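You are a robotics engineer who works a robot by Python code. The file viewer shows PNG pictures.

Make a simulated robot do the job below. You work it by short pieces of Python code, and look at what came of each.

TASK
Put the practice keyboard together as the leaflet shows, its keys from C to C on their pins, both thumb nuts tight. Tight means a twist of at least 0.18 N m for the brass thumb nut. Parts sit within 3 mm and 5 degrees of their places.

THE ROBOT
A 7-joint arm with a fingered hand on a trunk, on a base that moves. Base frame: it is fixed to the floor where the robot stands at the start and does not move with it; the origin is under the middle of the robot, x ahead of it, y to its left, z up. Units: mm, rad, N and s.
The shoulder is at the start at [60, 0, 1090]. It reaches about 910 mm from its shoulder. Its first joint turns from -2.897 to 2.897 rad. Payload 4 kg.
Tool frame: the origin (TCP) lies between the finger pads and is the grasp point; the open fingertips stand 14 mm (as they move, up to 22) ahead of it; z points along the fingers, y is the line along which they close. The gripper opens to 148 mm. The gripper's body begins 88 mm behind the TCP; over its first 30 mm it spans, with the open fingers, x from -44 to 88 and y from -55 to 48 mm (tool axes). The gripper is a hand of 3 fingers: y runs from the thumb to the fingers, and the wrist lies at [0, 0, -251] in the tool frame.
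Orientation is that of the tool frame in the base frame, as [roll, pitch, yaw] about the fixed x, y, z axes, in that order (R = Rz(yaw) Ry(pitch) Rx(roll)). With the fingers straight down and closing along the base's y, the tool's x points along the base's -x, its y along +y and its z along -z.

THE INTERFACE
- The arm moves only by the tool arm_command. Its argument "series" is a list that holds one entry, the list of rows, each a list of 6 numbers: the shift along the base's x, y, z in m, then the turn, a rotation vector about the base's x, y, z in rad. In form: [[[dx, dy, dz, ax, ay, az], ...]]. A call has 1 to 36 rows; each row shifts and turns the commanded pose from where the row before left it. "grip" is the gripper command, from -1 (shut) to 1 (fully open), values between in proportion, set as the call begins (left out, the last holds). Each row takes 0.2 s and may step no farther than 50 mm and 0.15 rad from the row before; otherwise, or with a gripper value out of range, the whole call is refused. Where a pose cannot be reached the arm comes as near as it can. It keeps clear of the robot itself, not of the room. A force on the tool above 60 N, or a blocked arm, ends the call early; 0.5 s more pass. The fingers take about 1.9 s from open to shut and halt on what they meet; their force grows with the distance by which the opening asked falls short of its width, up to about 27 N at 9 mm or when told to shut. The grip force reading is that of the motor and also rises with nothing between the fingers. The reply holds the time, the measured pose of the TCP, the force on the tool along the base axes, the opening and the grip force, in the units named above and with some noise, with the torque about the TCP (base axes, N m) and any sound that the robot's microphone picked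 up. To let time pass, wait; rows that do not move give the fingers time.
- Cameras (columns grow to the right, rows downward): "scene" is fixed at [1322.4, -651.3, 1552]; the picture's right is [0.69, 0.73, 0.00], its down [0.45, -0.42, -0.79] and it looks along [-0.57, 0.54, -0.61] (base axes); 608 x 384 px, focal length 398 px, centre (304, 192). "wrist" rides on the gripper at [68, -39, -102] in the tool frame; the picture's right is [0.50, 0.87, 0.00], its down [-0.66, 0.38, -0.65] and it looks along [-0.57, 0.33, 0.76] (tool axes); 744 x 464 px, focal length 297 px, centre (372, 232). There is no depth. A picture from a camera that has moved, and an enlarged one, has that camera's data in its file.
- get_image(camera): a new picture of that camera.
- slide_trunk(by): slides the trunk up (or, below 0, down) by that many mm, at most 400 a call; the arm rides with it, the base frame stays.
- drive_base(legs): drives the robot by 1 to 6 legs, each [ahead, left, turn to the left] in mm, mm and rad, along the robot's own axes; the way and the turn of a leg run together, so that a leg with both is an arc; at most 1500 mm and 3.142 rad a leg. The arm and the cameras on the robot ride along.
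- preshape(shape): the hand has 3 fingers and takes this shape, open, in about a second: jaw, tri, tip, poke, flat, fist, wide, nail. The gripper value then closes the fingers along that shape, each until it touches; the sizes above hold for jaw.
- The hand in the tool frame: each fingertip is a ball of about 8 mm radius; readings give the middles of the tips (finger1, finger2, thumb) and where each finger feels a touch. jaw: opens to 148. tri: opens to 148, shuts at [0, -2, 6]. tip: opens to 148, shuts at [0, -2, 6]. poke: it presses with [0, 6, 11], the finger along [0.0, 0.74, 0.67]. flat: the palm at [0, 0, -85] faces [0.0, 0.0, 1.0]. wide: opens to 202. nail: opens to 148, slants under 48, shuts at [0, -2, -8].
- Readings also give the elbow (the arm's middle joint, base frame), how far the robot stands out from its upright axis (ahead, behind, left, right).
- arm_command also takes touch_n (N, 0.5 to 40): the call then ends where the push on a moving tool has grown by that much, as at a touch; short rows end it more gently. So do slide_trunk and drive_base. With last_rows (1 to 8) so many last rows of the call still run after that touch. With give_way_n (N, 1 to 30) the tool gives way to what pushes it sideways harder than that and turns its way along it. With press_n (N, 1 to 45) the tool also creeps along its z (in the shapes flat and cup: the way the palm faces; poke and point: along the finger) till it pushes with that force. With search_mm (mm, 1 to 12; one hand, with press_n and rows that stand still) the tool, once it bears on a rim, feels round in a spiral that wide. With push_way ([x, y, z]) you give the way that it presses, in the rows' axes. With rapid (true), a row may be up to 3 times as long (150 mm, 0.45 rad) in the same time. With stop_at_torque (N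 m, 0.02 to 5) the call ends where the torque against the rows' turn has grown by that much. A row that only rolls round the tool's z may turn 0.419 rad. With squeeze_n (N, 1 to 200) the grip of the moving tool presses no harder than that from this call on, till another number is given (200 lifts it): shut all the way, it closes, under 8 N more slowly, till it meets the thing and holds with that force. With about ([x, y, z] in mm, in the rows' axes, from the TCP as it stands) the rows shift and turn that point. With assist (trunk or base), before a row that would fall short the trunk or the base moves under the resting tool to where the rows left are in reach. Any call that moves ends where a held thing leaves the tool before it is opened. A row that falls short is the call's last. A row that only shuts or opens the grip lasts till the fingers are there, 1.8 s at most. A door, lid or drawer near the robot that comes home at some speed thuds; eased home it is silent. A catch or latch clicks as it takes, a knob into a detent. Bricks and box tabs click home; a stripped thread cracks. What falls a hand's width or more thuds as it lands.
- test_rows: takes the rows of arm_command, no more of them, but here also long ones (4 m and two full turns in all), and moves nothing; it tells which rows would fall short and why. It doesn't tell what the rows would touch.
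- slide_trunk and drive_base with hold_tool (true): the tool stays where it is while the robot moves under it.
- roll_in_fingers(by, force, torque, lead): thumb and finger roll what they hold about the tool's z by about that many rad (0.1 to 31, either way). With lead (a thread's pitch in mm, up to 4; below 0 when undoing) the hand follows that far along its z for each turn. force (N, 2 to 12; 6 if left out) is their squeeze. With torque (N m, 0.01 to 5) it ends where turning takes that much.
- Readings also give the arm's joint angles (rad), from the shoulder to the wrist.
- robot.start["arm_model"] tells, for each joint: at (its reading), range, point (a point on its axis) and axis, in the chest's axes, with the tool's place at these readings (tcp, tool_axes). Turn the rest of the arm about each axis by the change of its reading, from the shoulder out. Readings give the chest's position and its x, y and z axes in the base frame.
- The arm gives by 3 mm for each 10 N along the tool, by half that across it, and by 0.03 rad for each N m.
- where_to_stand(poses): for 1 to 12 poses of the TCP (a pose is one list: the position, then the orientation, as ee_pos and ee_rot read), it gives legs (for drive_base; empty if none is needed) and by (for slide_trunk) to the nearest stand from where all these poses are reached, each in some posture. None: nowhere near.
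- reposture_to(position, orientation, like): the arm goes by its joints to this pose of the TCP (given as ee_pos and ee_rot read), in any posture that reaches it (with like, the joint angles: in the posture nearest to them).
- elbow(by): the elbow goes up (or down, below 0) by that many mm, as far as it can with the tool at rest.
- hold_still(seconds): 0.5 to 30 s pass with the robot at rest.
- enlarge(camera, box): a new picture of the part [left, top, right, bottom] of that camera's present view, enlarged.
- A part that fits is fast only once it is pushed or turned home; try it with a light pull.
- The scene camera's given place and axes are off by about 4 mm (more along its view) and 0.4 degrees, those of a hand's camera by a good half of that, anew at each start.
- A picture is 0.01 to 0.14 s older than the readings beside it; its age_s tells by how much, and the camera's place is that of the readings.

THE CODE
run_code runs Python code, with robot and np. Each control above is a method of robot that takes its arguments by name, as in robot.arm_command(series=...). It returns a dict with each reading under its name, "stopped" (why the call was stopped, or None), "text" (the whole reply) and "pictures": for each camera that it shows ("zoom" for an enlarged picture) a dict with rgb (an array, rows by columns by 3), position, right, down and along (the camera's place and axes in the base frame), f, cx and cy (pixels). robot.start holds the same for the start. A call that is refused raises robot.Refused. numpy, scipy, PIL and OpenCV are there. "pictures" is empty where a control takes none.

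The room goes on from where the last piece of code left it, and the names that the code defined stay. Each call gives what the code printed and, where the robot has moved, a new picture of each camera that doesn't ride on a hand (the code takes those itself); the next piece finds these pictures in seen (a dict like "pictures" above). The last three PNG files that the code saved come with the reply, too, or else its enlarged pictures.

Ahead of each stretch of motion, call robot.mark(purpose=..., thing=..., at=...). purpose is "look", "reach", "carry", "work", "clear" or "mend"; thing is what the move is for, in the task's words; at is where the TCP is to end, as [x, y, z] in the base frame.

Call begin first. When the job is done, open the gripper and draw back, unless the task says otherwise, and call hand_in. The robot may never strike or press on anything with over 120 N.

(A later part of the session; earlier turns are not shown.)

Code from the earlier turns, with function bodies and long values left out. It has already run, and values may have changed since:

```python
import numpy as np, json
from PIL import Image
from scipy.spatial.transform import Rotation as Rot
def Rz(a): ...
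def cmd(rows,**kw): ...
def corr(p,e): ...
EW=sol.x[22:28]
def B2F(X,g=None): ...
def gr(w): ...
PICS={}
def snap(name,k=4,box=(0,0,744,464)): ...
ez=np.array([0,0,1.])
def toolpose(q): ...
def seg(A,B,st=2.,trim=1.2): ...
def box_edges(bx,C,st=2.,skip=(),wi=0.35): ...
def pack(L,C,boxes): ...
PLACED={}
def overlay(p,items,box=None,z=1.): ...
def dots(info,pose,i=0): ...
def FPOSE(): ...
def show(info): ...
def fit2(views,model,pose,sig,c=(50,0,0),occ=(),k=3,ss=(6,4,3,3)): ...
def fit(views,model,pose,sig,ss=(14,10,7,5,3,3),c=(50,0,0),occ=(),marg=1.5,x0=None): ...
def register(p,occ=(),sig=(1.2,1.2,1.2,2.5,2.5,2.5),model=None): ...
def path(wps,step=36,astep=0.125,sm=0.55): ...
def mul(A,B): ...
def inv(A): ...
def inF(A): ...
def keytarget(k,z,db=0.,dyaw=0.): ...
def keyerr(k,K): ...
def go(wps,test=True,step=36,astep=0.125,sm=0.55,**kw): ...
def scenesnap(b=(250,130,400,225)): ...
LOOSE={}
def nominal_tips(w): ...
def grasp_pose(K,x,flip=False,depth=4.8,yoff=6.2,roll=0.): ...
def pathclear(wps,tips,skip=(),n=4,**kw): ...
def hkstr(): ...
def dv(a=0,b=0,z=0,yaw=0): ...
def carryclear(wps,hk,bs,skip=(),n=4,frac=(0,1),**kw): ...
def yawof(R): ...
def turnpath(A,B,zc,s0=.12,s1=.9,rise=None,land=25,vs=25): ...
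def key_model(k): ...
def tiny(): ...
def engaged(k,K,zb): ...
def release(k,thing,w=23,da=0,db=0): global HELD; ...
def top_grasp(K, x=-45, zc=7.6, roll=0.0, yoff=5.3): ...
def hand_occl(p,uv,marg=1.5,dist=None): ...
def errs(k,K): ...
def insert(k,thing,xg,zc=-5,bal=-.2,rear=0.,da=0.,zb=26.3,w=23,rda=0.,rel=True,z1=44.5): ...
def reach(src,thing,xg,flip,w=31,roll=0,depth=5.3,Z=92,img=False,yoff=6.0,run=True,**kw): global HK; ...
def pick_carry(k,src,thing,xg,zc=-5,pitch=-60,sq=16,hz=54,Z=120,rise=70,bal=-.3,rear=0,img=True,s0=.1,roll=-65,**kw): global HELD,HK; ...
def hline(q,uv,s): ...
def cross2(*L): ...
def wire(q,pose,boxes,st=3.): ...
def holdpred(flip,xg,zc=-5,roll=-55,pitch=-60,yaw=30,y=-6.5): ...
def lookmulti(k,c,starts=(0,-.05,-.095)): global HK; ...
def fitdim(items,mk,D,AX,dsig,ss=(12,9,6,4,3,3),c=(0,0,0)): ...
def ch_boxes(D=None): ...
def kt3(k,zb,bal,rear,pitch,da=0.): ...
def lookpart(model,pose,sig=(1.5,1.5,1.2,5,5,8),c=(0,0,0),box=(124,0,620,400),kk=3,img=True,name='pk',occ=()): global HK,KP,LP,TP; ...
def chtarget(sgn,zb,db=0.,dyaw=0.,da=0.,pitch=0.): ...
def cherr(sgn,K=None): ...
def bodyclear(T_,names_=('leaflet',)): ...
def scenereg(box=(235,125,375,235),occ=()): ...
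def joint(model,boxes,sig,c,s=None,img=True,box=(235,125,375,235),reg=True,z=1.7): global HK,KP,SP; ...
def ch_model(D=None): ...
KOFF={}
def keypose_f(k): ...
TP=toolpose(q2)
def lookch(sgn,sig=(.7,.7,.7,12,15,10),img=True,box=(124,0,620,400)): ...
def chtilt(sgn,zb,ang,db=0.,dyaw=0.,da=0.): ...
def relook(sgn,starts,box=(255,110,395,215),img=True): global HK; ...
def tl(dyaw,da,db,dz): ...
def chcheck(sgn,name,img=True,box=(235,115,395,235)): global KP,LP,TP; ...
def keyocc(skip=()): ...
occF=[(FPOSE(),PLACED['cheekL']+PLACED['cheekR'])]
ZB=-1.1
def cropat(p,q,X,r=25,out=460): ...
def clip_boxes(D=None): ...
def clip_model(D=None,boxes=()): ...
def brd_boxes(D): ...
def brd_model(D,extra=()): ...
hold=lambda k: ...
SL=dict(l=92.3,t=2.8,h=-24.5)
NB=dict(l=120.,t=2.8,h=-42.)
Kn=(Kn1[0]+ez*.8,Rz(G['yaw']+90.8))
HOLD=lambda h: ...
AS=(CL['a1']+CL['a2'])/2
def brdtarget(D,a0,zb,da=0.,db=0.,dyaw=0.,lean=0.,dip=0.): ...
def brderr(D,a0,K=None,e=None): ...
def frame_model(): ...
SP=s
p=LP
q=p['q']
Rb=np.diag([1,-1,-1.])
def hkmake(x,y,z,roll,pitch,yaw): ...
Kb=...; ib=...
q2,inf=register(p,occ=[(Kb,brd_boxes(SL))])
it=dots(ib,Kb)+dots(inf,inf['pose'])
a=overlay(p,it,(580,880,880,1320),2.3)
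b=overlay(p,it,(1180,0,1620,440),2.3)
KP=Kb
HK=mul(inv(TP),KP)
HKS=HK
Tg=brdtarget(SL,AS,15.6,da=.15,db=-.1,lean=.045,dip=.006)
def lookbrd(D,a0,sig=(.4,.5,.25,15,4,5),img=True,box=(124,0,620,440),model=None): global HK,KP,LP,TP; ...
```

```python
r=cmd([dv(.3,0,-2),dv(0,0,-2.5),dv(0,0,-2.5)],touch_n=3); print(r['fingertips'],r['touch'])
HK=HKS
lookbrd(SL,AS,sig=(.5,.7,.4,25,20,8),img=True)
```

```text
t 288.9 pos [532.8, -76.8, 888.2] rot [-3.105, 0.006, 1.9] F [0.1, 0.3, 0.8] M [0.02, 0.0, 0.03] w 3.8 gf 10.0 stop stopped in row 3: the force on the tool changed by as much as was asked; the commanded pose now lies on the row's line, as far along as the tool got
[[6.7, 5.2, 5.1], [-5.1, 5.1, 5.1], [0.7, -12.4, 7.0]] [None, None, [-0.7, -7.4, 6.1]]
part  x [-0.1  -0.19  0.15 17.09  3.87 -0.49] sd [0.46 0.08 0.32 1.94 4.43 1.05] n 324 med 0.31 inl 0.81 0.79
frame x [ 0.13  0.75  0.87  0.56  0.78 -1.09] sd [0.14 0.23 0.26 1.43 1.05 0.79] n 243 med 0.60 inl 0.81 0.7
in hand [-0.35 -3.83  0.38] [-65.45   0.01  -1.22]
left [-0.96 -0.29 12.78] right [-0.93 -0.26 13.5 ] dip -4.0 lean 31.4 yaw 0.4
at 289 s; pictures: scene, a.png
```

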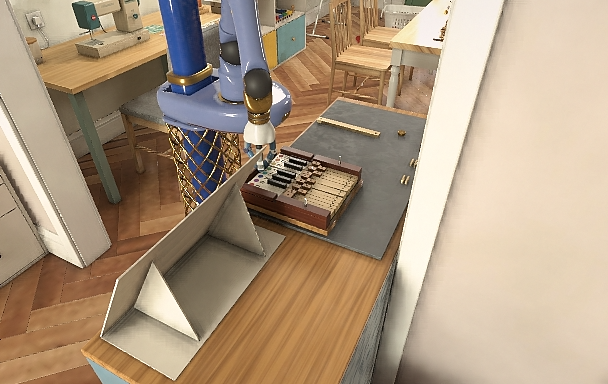

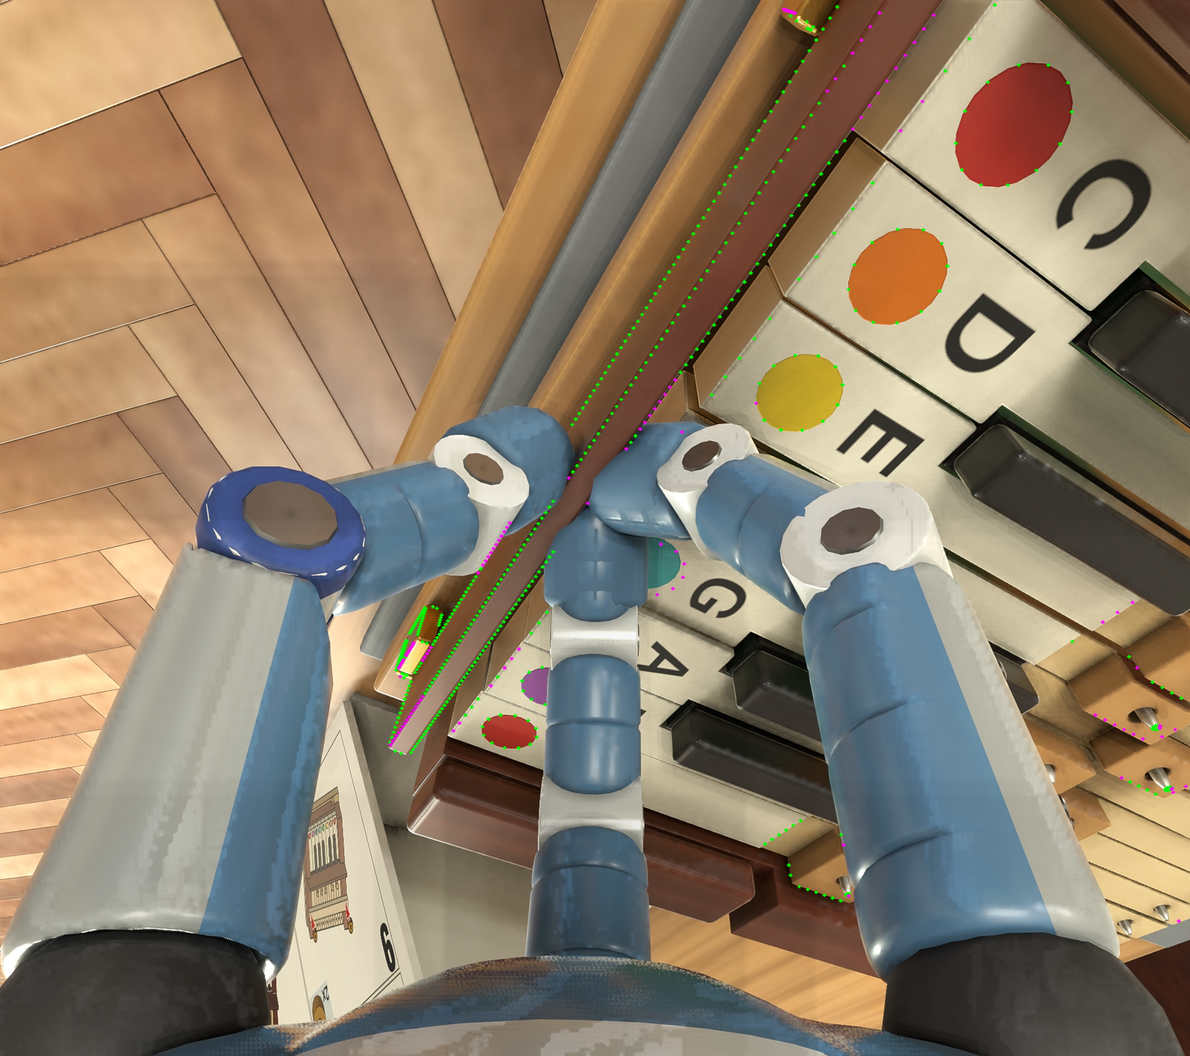

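```python
r=cmd([dv(.8,.1,.3),dv(0,0,-1.5),dv(0,0,-1.8),dv(0,0,-1.8)],touch_n=3); print(r['fingertips'],r['touch'])
HK=HKS
lookbrd(SL,AS,sig=(.5,.7,.4,25,20,8),img=False)
```

```text
t 290.1 pos [532.7, -75.6, 887.9] rot [-3.105, 0.006, 1.9] F [0.9, 0.1, 0.5] M [0.01, 0.0, -0.03] w 3.8 gf 9.6 stop stopped in row 4: the force on the tool changed by as much as was asked; the commanded pose now lies on the row's line, as far along as the tool got
[[6.7, 5.2, 5.1], [-5.1, 5.1, 5.1], [0.7, -12.4, 7.0]] [None, None, [0.2, -7.0, 6.8]]
part  x [-0.04 -0.16  0.09 25.36  4.69  0.47] sd [0.46 0.08 0.32 1.95 4.42 1.06] n 324 med 0.43 inl 0.85 0.77
frame x [ 1.23  0.43  0.56 -0.4   0.98 -0.7 ] sd [0.14 0.23 0.26 1.43 1.05 0.78] n 252 med 0.74 inl 0.78 0.68
in hand [-0.29 -3.82  0.44] [-57.18  -0.86  -2.16]
left [-0.84  0.97 12.49] right [-0.72  0.95 13.58] dip -6.0 lean 22.7 yaw 0.8
at 290 s; pictures: scene, t.png
```

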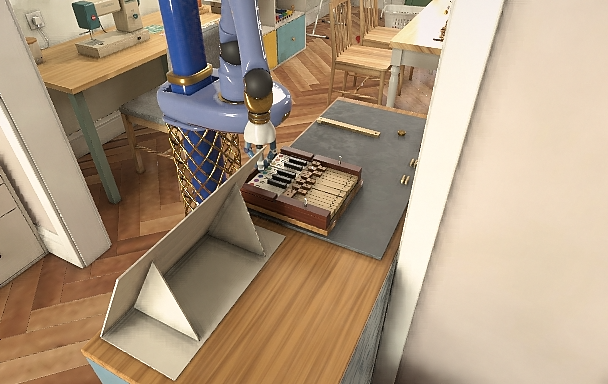

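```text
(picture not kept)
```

```python
p=LP
z=robot.enlarge(camera='wrist',box=[272,238,322,322])['pictures']['zoom']; print(z['rgb'].shape)
z2=robot.enlarge(camera='wrist',box=[430,0,520,50])['pictures']['zoom']
s=scenesnap((250,140,290,175))
A=np.array(Image.fromarray(np.asarray(z['rgb']).astype(np.uint8)).resize((600,1008),Image.LANCZOS))
B=np.array(Image.fromarray(np.asarray(z2['rgb']).astype(np.uint8)).resize((810,450),Image.LANCZOS))
C=np.array(Image.fromarray(np.asarray(s['rgb']).astype(np.uint8)).resize((638,558),Image.LANCZOS))
R_=np.zeros((1008,810,3),np.uint8); R_[:450]=B; R_[450:,:638]=C
Image.fromarray(np.hstack([A,R_])).save('a.png')
```

```text
(464, 744, 3)
at 290 s; pictures: a.png
```

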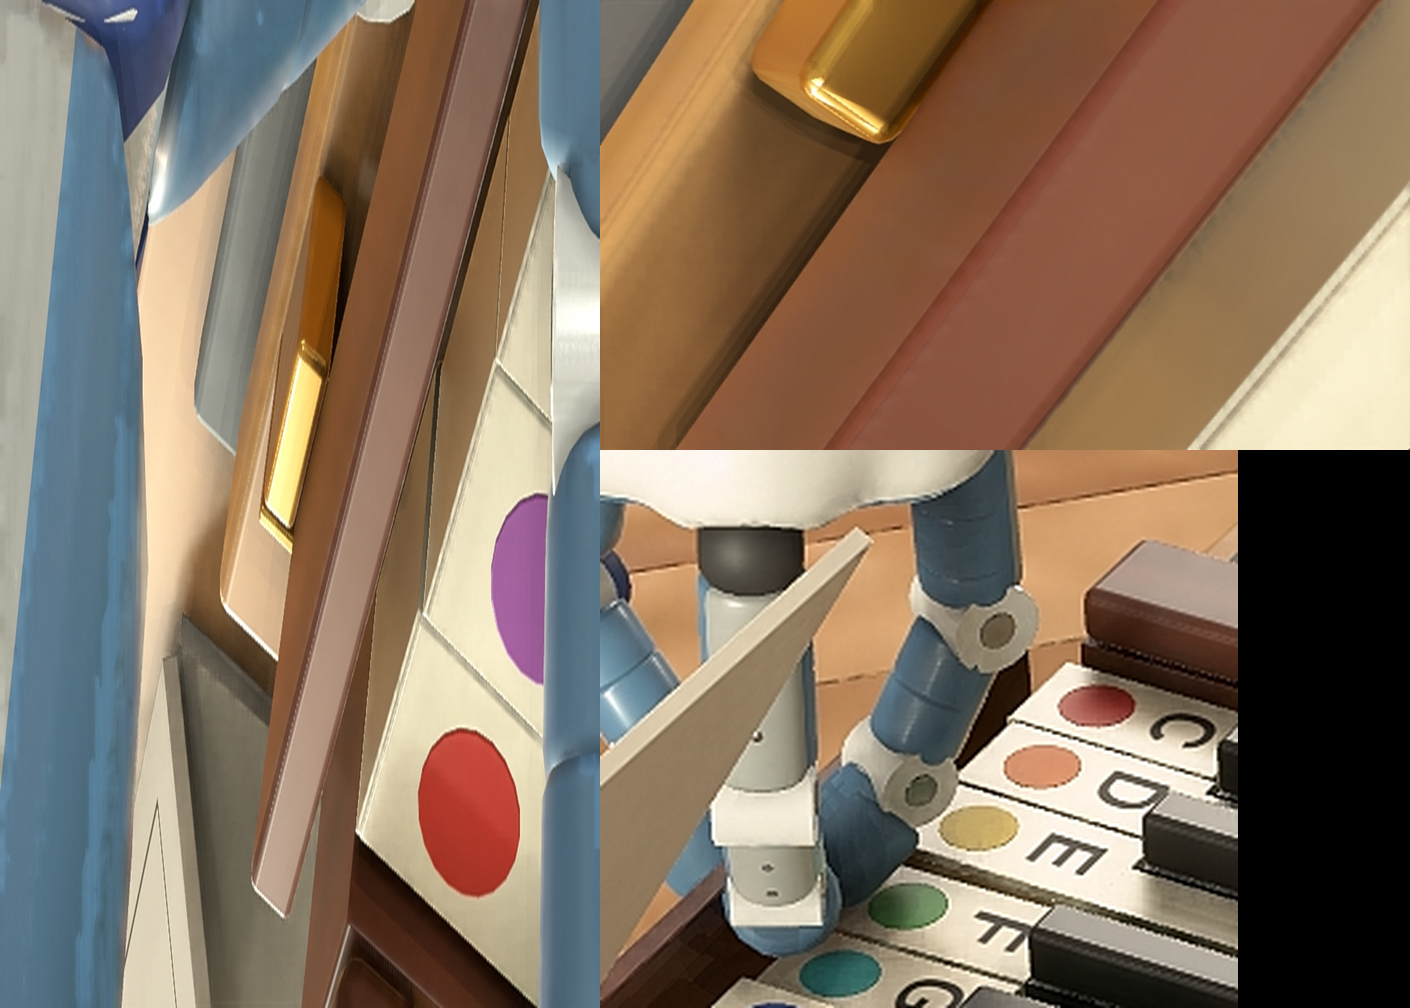

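```python
r=cmd([dv(.3,-.4,1.3),dv(.4,-.4,0)])
HK=HKS
lookbrd(SL,AS,sig=(.5,.7,.4,25,20,8),img=False)
```

```text
t 290.6 pos [534.0, -75.8, 889.7] rot [-3.105, 0.006, 1.9] F [-0.1, -0.5, -0.5] M [0.01, 0.01, 0.0] w 3.8 gf 9.7 stop None
part  x [-0.14  0.16  0.41  6.37 -4.82  2.96] sd [0.46 0.08 0.32 2.   4.41 1.  ] n 325 med 0.35 inl 0.79 0.78
frame x [-0.34  1.54  1.01  0.33  1.65 -1.58] sd [0.15 0.23 0.26 1.4  1.05 0.79] n 284 med 0.88 inl 0.76 0.68
in hand [-0.43 -4.24  0.15] [-76.17   8.57  -5.  ]
left [ 0.36  0.62 14.74] right [ 1.11  0.59 14.03] dip 4.0 lean 41.6 yaw 3.9
at 291 s; pictures: scene, t.png
```

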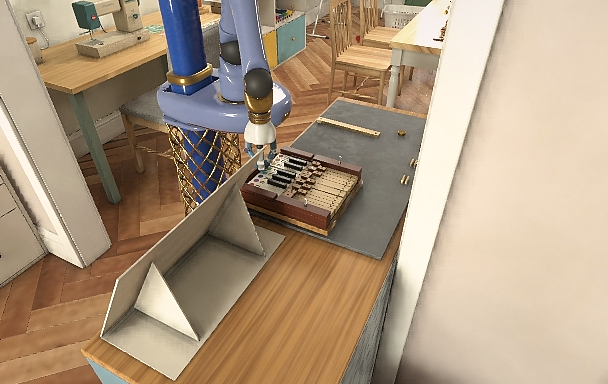

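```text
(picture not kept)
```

```python
r=cmd([dv(-.8,-.5,-.4),dv(0,0,-1.4),dv(0,0,-1.8),dv(0,0,-1.9)],touch_n=3); print(r['fingertips'],r['touch'])
HK=HKS
lookbrd(SL,AS,sig=(.5,.7,.4,25,20,8),img=False)
```

```text
t 291.7 pos [533.2, -77.6, 884.7] rot [-3.107, 0.005, 1.899] F [0.8, 0.2, 0.8] M [-0.01, -0.03, 0.02] w 3.7 gf 10.2 stop None
[[6.7, 5.2, 5.1], [-5.1, 5.1, 5.1], [-0.4, -12.1, 6.1]] [None, None, [0.3, -6.8, 5.3]]
part  x [-0.04 -0.31  0.16  9.46  3.09 -0.37] sd [0.46 0.08 0.32 1.93 4.32 1.05] n 321 med 0.22 inl 0.84 0.82
frame x [ 0.4   0.34  0.63 -0.44  1.61 -1.04] sd [0.14 0.24 0.26 1.55 1.09 0.83] n 229 med 0.80 inl 0.75 0.66
in hand [-0.3  -3.74  0.37] [-73.08   0.8   -1.36]
left [-0.36 -0.44  8.7 ] right [-0.32 -0.44  9.34] dip -3.5 lean 39.5 yaw 0.6
at 292 s; pictures: scene, t.png
```

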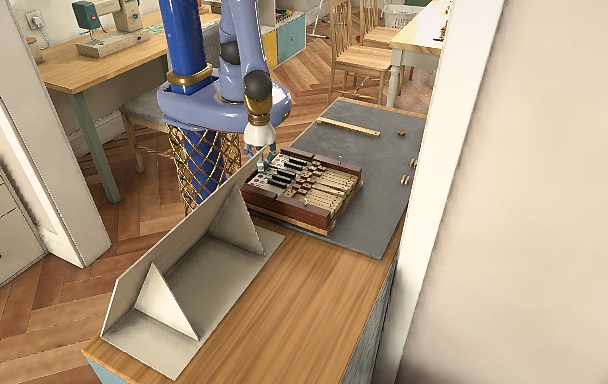

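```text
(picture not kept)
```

```python
robot.mark(purpose='clear',thing='key slip',at=list(TP[0]+ez*32))
r=cmd([dv(.1,0,0),dv(0,0,.5),dv(0,0,2.5),dv(0,0,7),dv(0,0,11),dv(0,0,11)],grip=gr(18)); HELD=None
def brdcheck(D,a0,z0,name,box=(124,0,620,440),sbox=(228,120,380,230),model=None,occ=()):
    global TP,LP,KP,SP
    p=snap('chk',4,box); LP=p; K0=mul(FPOSE(),(np.array([a0,0,z0-D['h']]),Rz(90)))
    PLACED[name]=[(a0-D['t'],a0+D['t'],-D['l'],D['l'],z0,z0-D['h'])]
    q2,inf=register(p); TP=toolpose(q2); print('frame',show(inf)); s=scenereg(sbox); SP=s
    oc=keyocc()+[(FPOSE(),PLACED['cheekL']+PLACED['cheekR']+clip_boxes())]+list(occ); model=model or brd_model(D)
    K,i=fit2([(p,q2)],model,K0,(.7,.5,2,40,15,4),c=(0,0,D['h']),occ=oc); print(show(i)); brderr(D,a0,K)
    K,i=fit([(p,q2),(s,s['q'])],model,K,(.7,.5,2,40,15,4),ss=(6,4,3),c=(0,0,D['h']),occ=oc); print(show(i)); brderr(D,a0,K); KP=K
    Image.fromarray(overlay(p,dots(i,K,0),None,.5)).save('a.png'); Image.fromarray(overlay(s,dots(i,K,1),None,1.5)).save('b.png'); return K
KSL=brdcheck(SL,AS,0,'slipP')
```

```text
t 294.2 pos [533.3, -78.3, 915.9] rot [-3.107, 0.007, 1.899] F [-0.1, 0.3, -0.5] M [0.01, 0.01, 0.0] w 18.1 gf 0.0 stop None
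frame x [-0.49 -0.   -0.13 -0.32 -1.09  0.09] sd [0.17 0.29 0.25 1.52 0.99 0.72] n 325 med 0.93 inl 0.68
scene frame x [-0.22  0.37  0.26  0.21  0.04 -0.24] sd [0.24 0.51 0.4  0.67 0.66 1.45] n 645 med 0.60 inl 0.82
x [ 0.04 -0.08  0.15  9.52 -2.61 -0.27] sd [0.64 0.12 0.71 2.83 8.27 1.92] n 295 med 0.16 inl 0.84
left [0.11 0.04 0.39] right [ 0.05  0.04 -0.09] dip 2.6 lean -9.5 yaw -0.3
x [-0.56 -0.1  -0.49  1.04 -1.91  0.44] sd [0.37 0.04 0.12 1.83 2.51 0.69] n 517 med 0.35 inl 0.86
left [ 0.16 -0.52  0.07] right [ 0.19 -0.52 -0.76] dip 4.5 lean -10.6 yaw 0.2
at 294 s; pictures: scene, a.png, b.png
```

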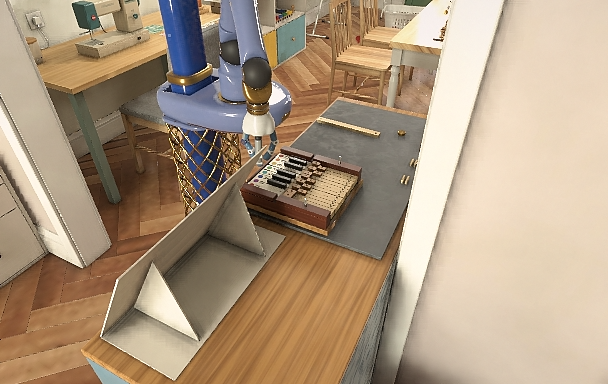

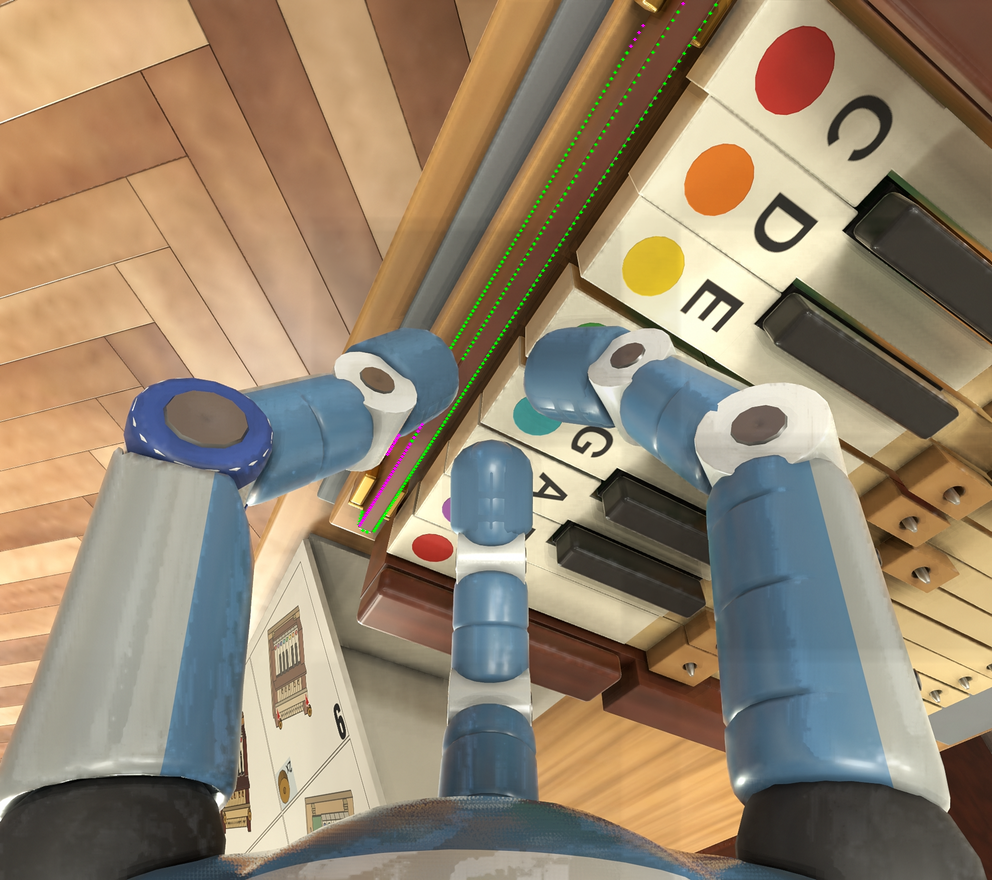

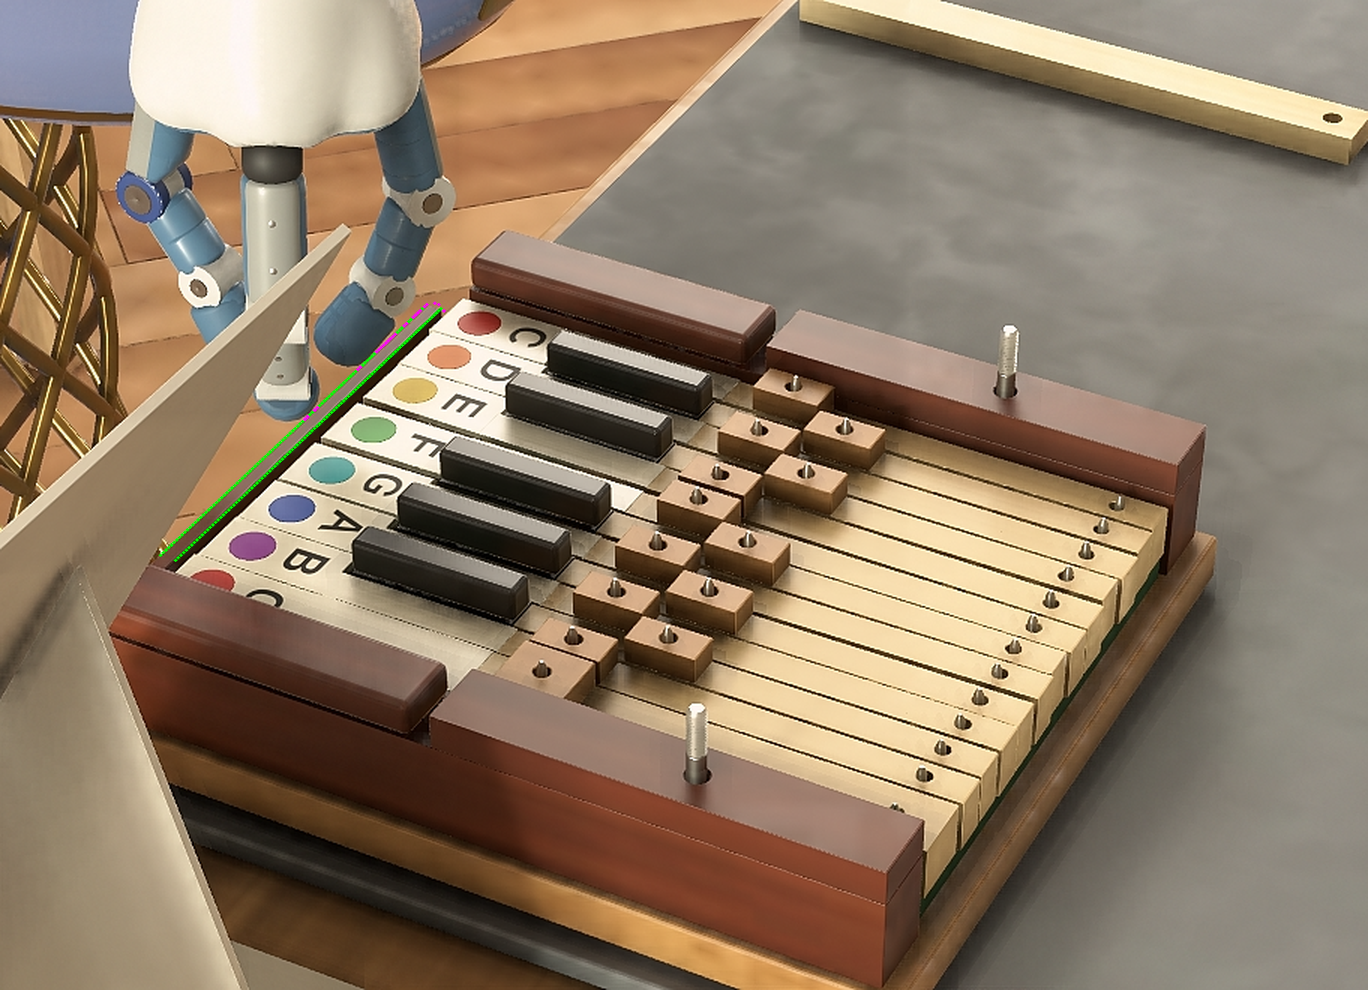

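```python
for k in ('E','F','G','A'):
    K,i=fit([(LP,LP['q']),(SP,SP['q'])],key_model(k),keytarget(k,28),(.7,.7,1,10,15,6),ss=(6,4,3,3),c=(0,0,0),occ=keyocc([k])+occF); print(k,keyerr(k,K)); PLACED[k]=K
    b,rr,rot=errs(k,K); KOFF[k]=(float(np.clip(b[0],-.85,.85)),float(np.clip(b[1],-.85,.85)),float(np.clip(rr[1],-.85,.85)))
for roll in (-6,-7,-8,-9):
    Tg=grasp_pose(Kn,0,flip=False,depth=5.5,yoff=4.3,roll=roll); H=(Tg[0]+ez*22,Tg[1]); wps=turnpath(TP,H,104,rise=14,land=22,s0=.1,s1=.8)+[Tg]
    print(roll,B2F(Tg[0]),pathclear(wps,nominal_tips(24),n=3),robot.test_rows(series=[path(wps,44,.14)])['text'][:120])
```

```text
E bal [ 0.87  0.75 10.17] rear [ 0.86 -0.99 10.  ] front b,z [ 2.71 10.35] rot [ -3.39   1.47 -15.09]
F bal [ 0.78 -0.55 10.07] rear [ 0.78 -0.96  9.97] front b,z [-0.09 10.18] rot [-3.53  0.89 -3.56]
G bal [ 0.85 -1.17 10.17] rear [ 0.84 -0.01 10.35] front b,z [-2.48  9.95] rot [-4.38 -1.67 10.11]
A bal [ 0.78 -0.74 10.06] rear [ 0.77  0.73 10.24] front b,z [-2.41  9.87] rot [ 5.49 -1.46 12.81]
-6 [243.4  501.09  21.36] [('name/f2', 3.4), ('name/th', 6.6), ('holdN/f1', 23.2)] every row is in reach
fingertips at the last pose, as now bent (base frame): [[734.0, 539.0, 867.0], [744.0, 510.0, 866.
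-7 [243.3  501.09  21.43] [('name/f2', 3.4), ('name/th', 6.5), ('holdN/f1', 23.4)] every row is in reach
fingertips at the last pose, as now bent (base frame): [[734.0, 539.0, 867.0], [744.0, 510.0, 867.
-8 [243.19 501.09  21.49] [('name/f2', 3.3), ('name/th', 4.7), ('holdN/f1', 23.6)] every row is in reach
fingertips at the last pose, as now bent (base frame): [[734.0, 539.0, 867.0], [744.0, 510.0, 867.
-9 [243.09 501.08  21.55] [('name/f2', 3.3), ('name/th', 4.6), ('holdN/f1', 23.8)] every row is in reach
fingertips at the last pose, as now bent (base frame): [[734.0, 539.0, 867.0], [744.0, 510.0, 867.
at 294 s; pictures: scene
```

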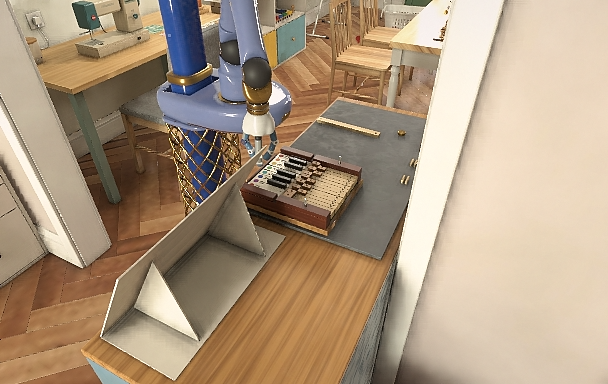

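```python
Tg=grasp_pose(Kn,0,flip=False,depth=5.5,yoff=4.3,roll=-6); H=(Tg[0]+ez*20,Tg[1]); wps=turnpath(TP,H,104,rise=14,land=22,s0=.1,s1=.8)
robot.mark(purpose='reach',thing='name board',at=list(Tg[0]))
r=go(wps,grip=gr(24),step=44,astep=.14); print(r['fingertips'])
lookpart(brd_model(NB),Kn,sig=(1.5,1.5,1.2,15,4,6),occ=[LOOSE['holdN']],box=(124,0,620,440),name='nb1',kk=4); print(inF(KP))
```

```text
t 298.6 pos [729.2, 520.5, 893.1] rot [3.04, 0.0, 1.916] F [0.2, 0.2, -0.5] M [0.0, -0.02, 0.02] w 23.0 gf 0.1 stop None
   rows 18 joints [-0.278, 1.374, 0.147, 0.267, -0.173, 1.405, 0.311]
[[16.8, 9.9, 7.1], [-16.6, 9.4, 5.6], [0.9, -19.8, 5.5]]
x [-1.12  2.1  -1.06 15.9  -0.49 -0.34] sd [1.04 0.26 0.66 2.44 3.18 1.24] n 352 med 0.45 inl 0.93 0.81 in hand [-0.64 -5.35 22.51] [119.23  -2.49  -1.64]
(array([237.62, 499.89,  19.89]), array([  12.81,   12.21, 1584.39]))
at 299 s; pictures: scene, a.png
```

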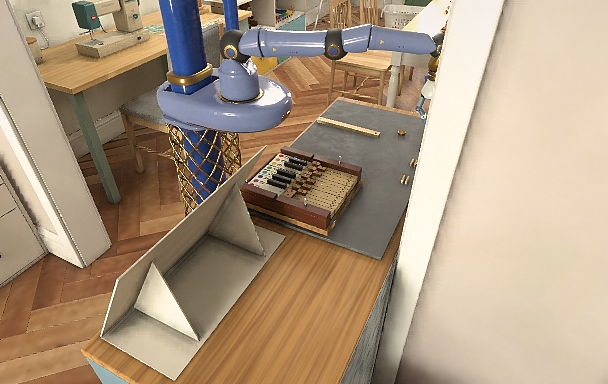

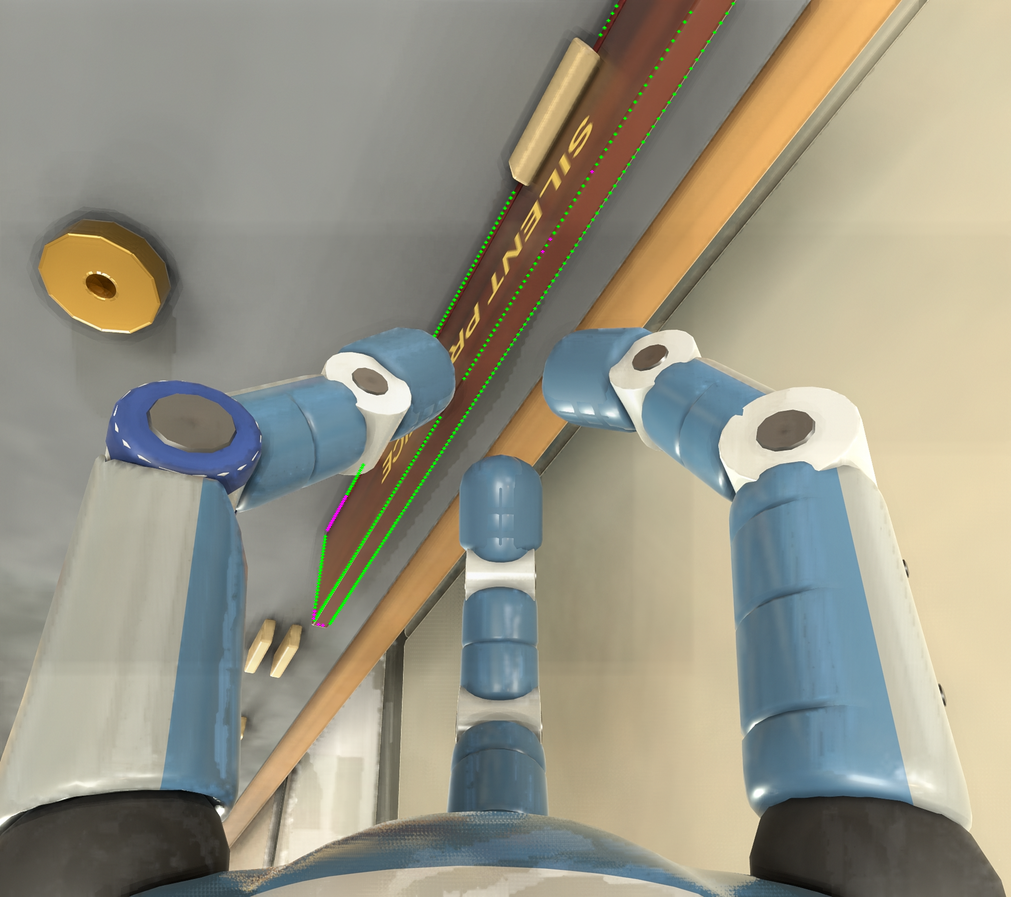

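```python
NB.update(fl=94.,ft=3.7,fz=-39.)
def nb_model(D=None):
    D=D or NB; B=[(-D['l'],D['l'],-D['t'],D['t'],D['h'],0.),(-D['fl'],D['fl'],D['t']-1,D['ft'],D['h']+.001,D['fz'])]
    def f(C):
        L=box_edges(B[0],C,st=1.5,wi=.25); out=[]
        for P,T_,W in L:
            m=~((np.abs(P[:,0])<D['fl']+2)&(P[:,2]<D['h']+.01)&(P[:,1]>0)); out.append((P[m],T_[m],W[m]))
        P,T_=seg((-D['fl'],D['ft'],D['h']),(D['fl'],D['ft'],D['h']),1.5); out.append((P,T_,np.full(len(P),.8)))
        return pack(out,C,B[:1])
    return f
p=PICS['nb1']; K0=(KP[0]+ez*.9,Kn[1])
ps,NB2=fitdim([dict(views=[(p,p['q'])],pose=K0,sig=(1,1,.5,4,3,4),occ=[LOOSE['holdN']])],nb_model,NB,dict(ft=(1,[1])),dict(ft=1.),ss=(8,6,4,3,3)); print(inF(ps[0]))
Image.fromarray(np.hstack([overlay(p,[],(600,850,900,1300),2.4),overlay(p,[],(950,0,1400,450),2.4)])).save('a.png')
```

```text
{'ft': (3.4, 0.11)}
med 0.26122982816289797 [array([-0.1 ,  0.3 , -0.22, -1.2 , -0.35, -0.53])]
(array([237.32, 499.78,  20.56]), array([  -0.66,   -1.23, 1584.23]))
at 299 s; pictures: a.png
```

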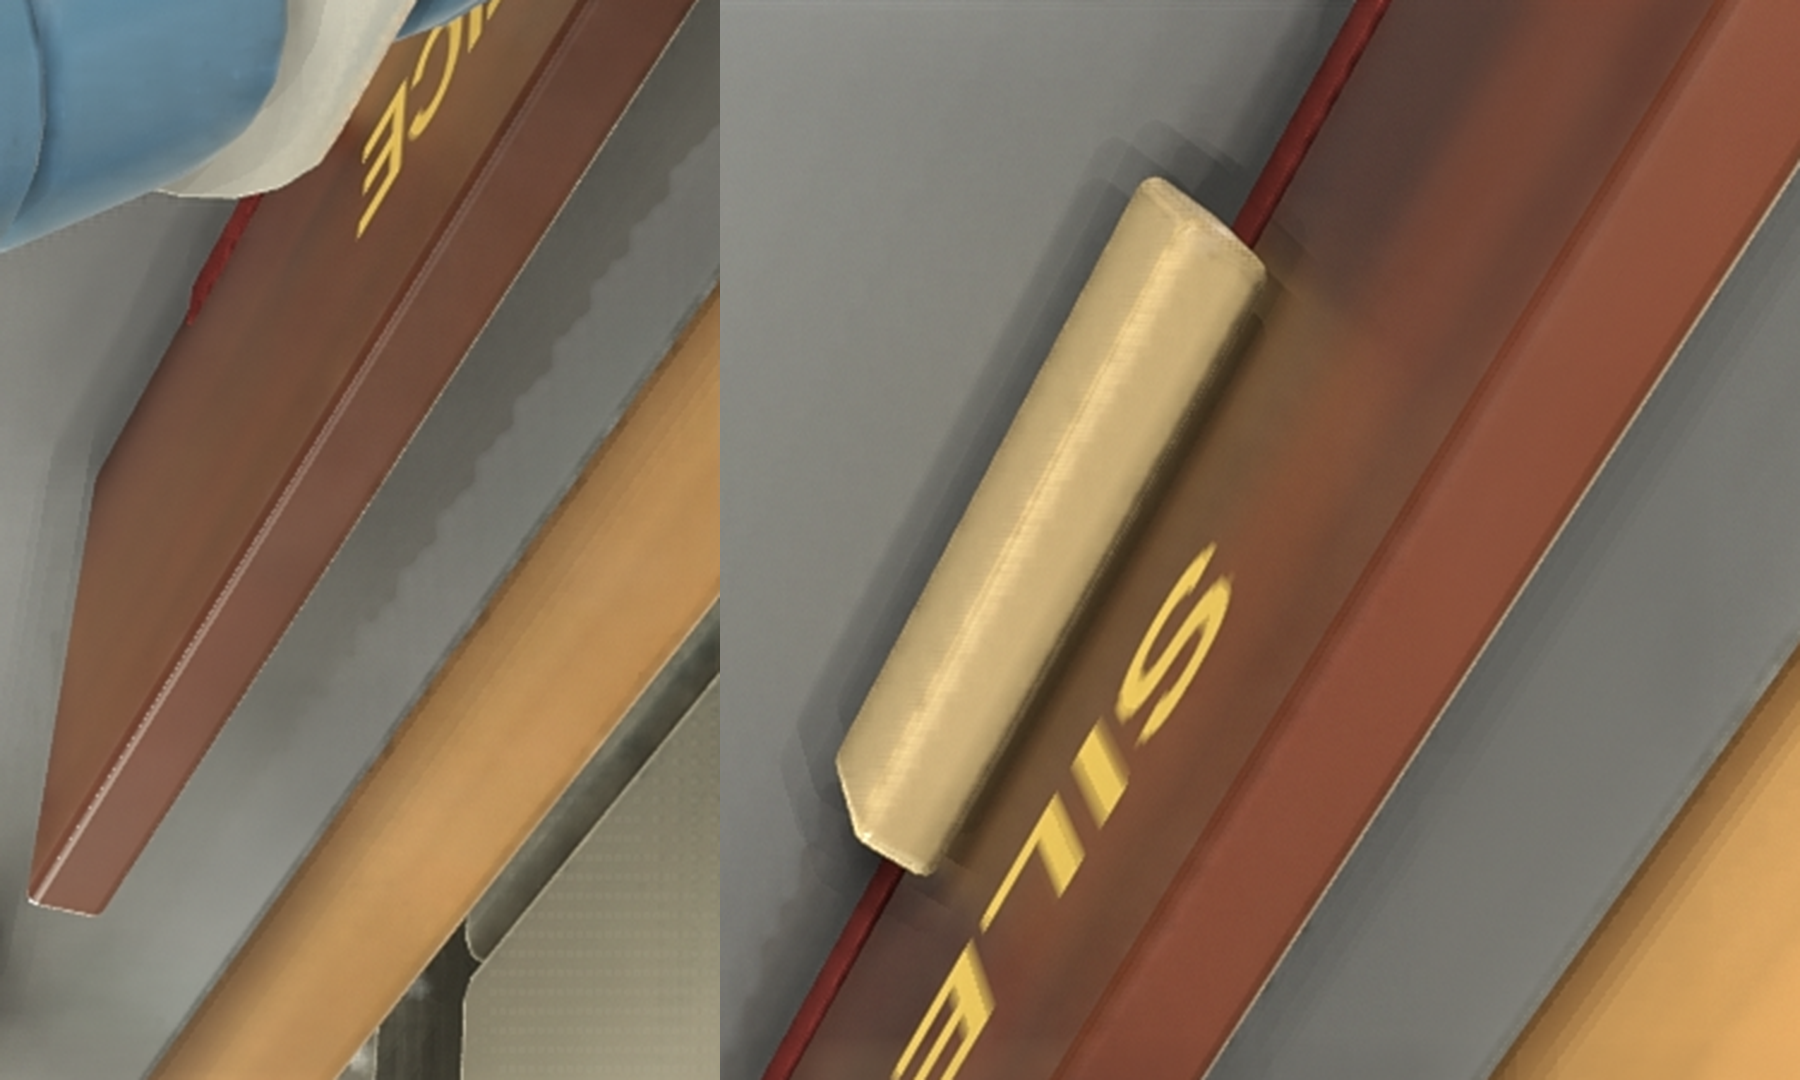

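```python
NB['ft']=3.4; Kn2=(ps[0][0],Kn[1])
Tg=grasp_pose(Kn2,0,flip=False,depth=6.8,yoff=4.3,roll=-5.6)
r=go([TP,(Tg[0]+ez*10,Tg[1]),(Tg[0],Tg[1],7)],step=10); print(r['fingertips'],r.get('touch'))
lookpart(nb_model(),Kn2,sig=(1.2,1.5,.8,5,3,5),occ=[LOOSE['holdN']],box=(124,0,620,440),name='nb2',img=False); print(inF(KP)); HKpick=HK
if abs(HK[0][1]+4.3)<2.2 and HK[0][2]<1.5:
    r=cmd([[0]*6]*4,grip=-1,squeeze_n=11); print(r['fingertips'],r['touch'])
    lookpart(nb_model(),None,sig=(.5,1.5,.6,50,5,15),occ=[LOOSE['holdN']],box=(124,0,620,440),c=(0,0,-6)); print(inF(KP))
```

```text
t 299.9 pos [728.9, 520.2, 867.7] rot [3.042, -0.001, 1.917] F [0.2, -0.3, -0.4] M [0.0, 0.0, 0.0] w 23.0 gf 0.0 stop None
   rows 4 joints [-0.276, 1.417, 0.171, 0.234, -0.199, 1.4, 0.311]
[[16.8, 9.9, 7.1], [-16.6, 9.4, 5.6], [0.9, -19.8, 5.5]] None
x [-0.08 -2.11 -0.41  0.65 -0.52 -0.46] sd [0.87 0.22 0.45 2.32 2.38 1.09] n 354 med 0.44 inl 0.94 0.85 in hand [-1.34 -3.21 -0.65] [101.6   -0.58  -1.24]
(array([239.43, 499.73,  20.15]), array([   0.92,    0.11, 1584.3 ]))
t 301.7 pos [729.2, 520.5, 868.5] rot [3.042, -0.001, 1.917] F [-0.9, 0.4, 0.7] M [-0.01, 0.02, 0.0] w 4.5 gf 11.5 stop None
[[7.1, 4.8, 4.3], [-5.5, 5.6, 5.8], [-0.1, -13.6, 6.3]] [None, None, [-0.8, -6.8, 6.9]]
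x [-0.25 -0.62  0.34 -9.48  1.73 -1.41] sd [0.47 0.18 0.38 2.27 2.84 1.27] n 337 med 0.42 inl 0.97 0.86 in hand [-1.58 -2.61 -0.93] [92.12 -2.37  0.08]
(array([239.09, 499.24,  19.36]), array([  -7.2 ,   -4.91, 1583.23]))
at 302 s; pictures: scene, t.png, a.png
```

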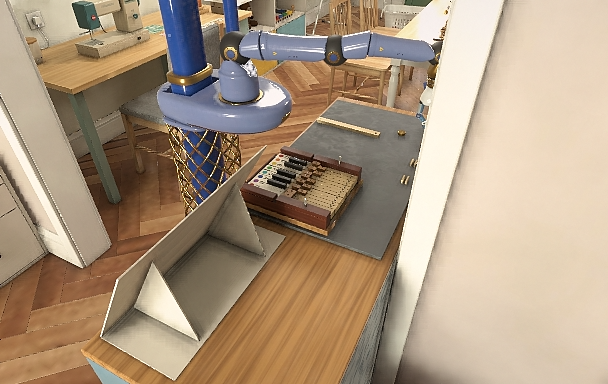

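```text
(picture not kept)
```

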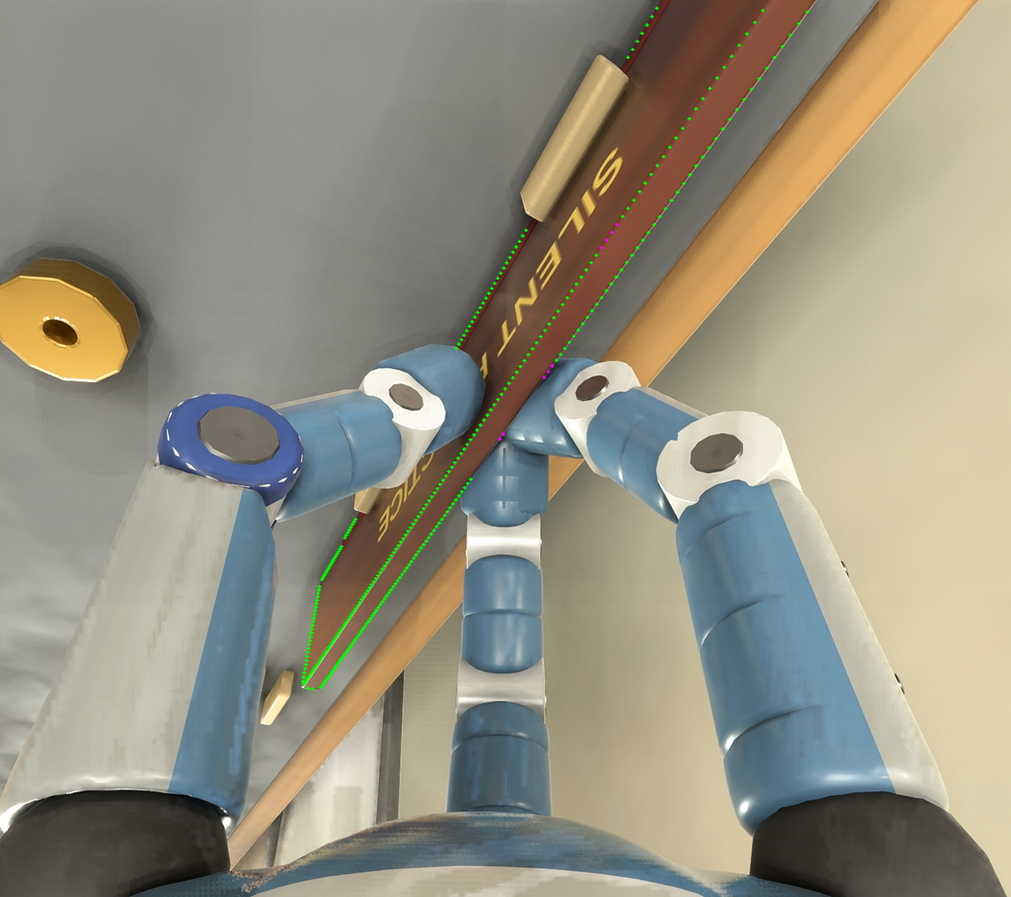

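```python
LOOSE.pop('name'); HELD='name'; AN=-19.9; ZN=ZB+32
HK=hkmake(-1.4,-3.9,-.8,-40,-1,-.5)
Tg=brdtarget(NB,AN,51); wps=turnpath(TP,Tg,132,s0=.12,s1=.985,land=18,rise=28); wps[1]=(wps[1][0],wps[1][1],14)
print(B2F(Tg[0]),yawof(Tg[1]),carryclear(wps,HK,brd_boxes(NB),n=4),pathclear(wps,r['fingertips'],n=2)); t=robot.test_rows(series=[path(wps,38,.135)])['text']; print(t[:300])
if 'every row' in t:
    robot.mark(purpose='carry',thing='name board',at=list(brdtarget(NB,AN,ZN)[0]))
    r=go(wps,step=38,astep=.135); print(r['fingertips'])
    lookbrd(NB,AN,sig=(.5,1.2,.4,60,6,15),model=nb_model())
    s=scenereg((245,120,365,215),occ=[(KP,brd_boxes(NB))]); SP=s
    Image.fromarray(overlay(s,dots(s['i'],s['Fn'])+[(wire(s['q'],KP,brd_boxes(NB),2),(0,255,255))],None,2.)).save('b.png')
```

```text
[-16.03   1.4   92.05] -90.02978602358384 [('holdN', 17.4), ('cheekR', 22.6), ('cheekL', 22.6), ('stud', 23.7)] [('mat/th', 25.9), ('holdN/f2', 30.0)]
every row is in reach
fingertips at the last pose, as now bent (base frame): [[653.0, -29.0, 937.0], [656.0, -40.0, 936.0], [638.0, -40.0, 936.0]]
t 306.4 pos [649.4, -36.7, 939.8] rot [-3.101, 0.002, 1.908] F [0.0, 0.2, -0.7] M [0.01, 0.01, 0.01] w 4.6 gf 11.2 stop None
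   rows 21 joints [0.677, 0.621, 0.056, 1.566, -0.068, 0.988, -0.593]
[[6.1, 4.0, 4.5], [-5.7, 4.0, 5.8], [0.3, -12.5, 6.2]]
part  x [ 0.05 -0.81 -0.09 24.6   2.41 -8.33] sd [0.47 0.1  0.33 1.67 2.82 0.89] n 381 med 0.76 inl 0.78 0.8
frame x [ 0.29  0.66  1.06 -0.9   1.03  0.14] sd [0.22 0.27 0.16 1.55 0.98 0.75] n 268 med 1.19 inl 0.59 0.59
in hand [-1.34 -2.98 -0.75] [-15.4   -3.25   7.88]
left [ 0.87 -0.23 47.19] right [-0.25 -0.18 48.21] dip -4.3 lean -22.5 yaw -4.6
scene frame x [-0.25  0.47  0.26  0.13  0.04  0.2 ] sd [0.25 0.51 0.4  0.67 0.65 1.49] n 637 med 0.56 inl 0.84
at 306 s; pictures: scene, a.png, b.png
```

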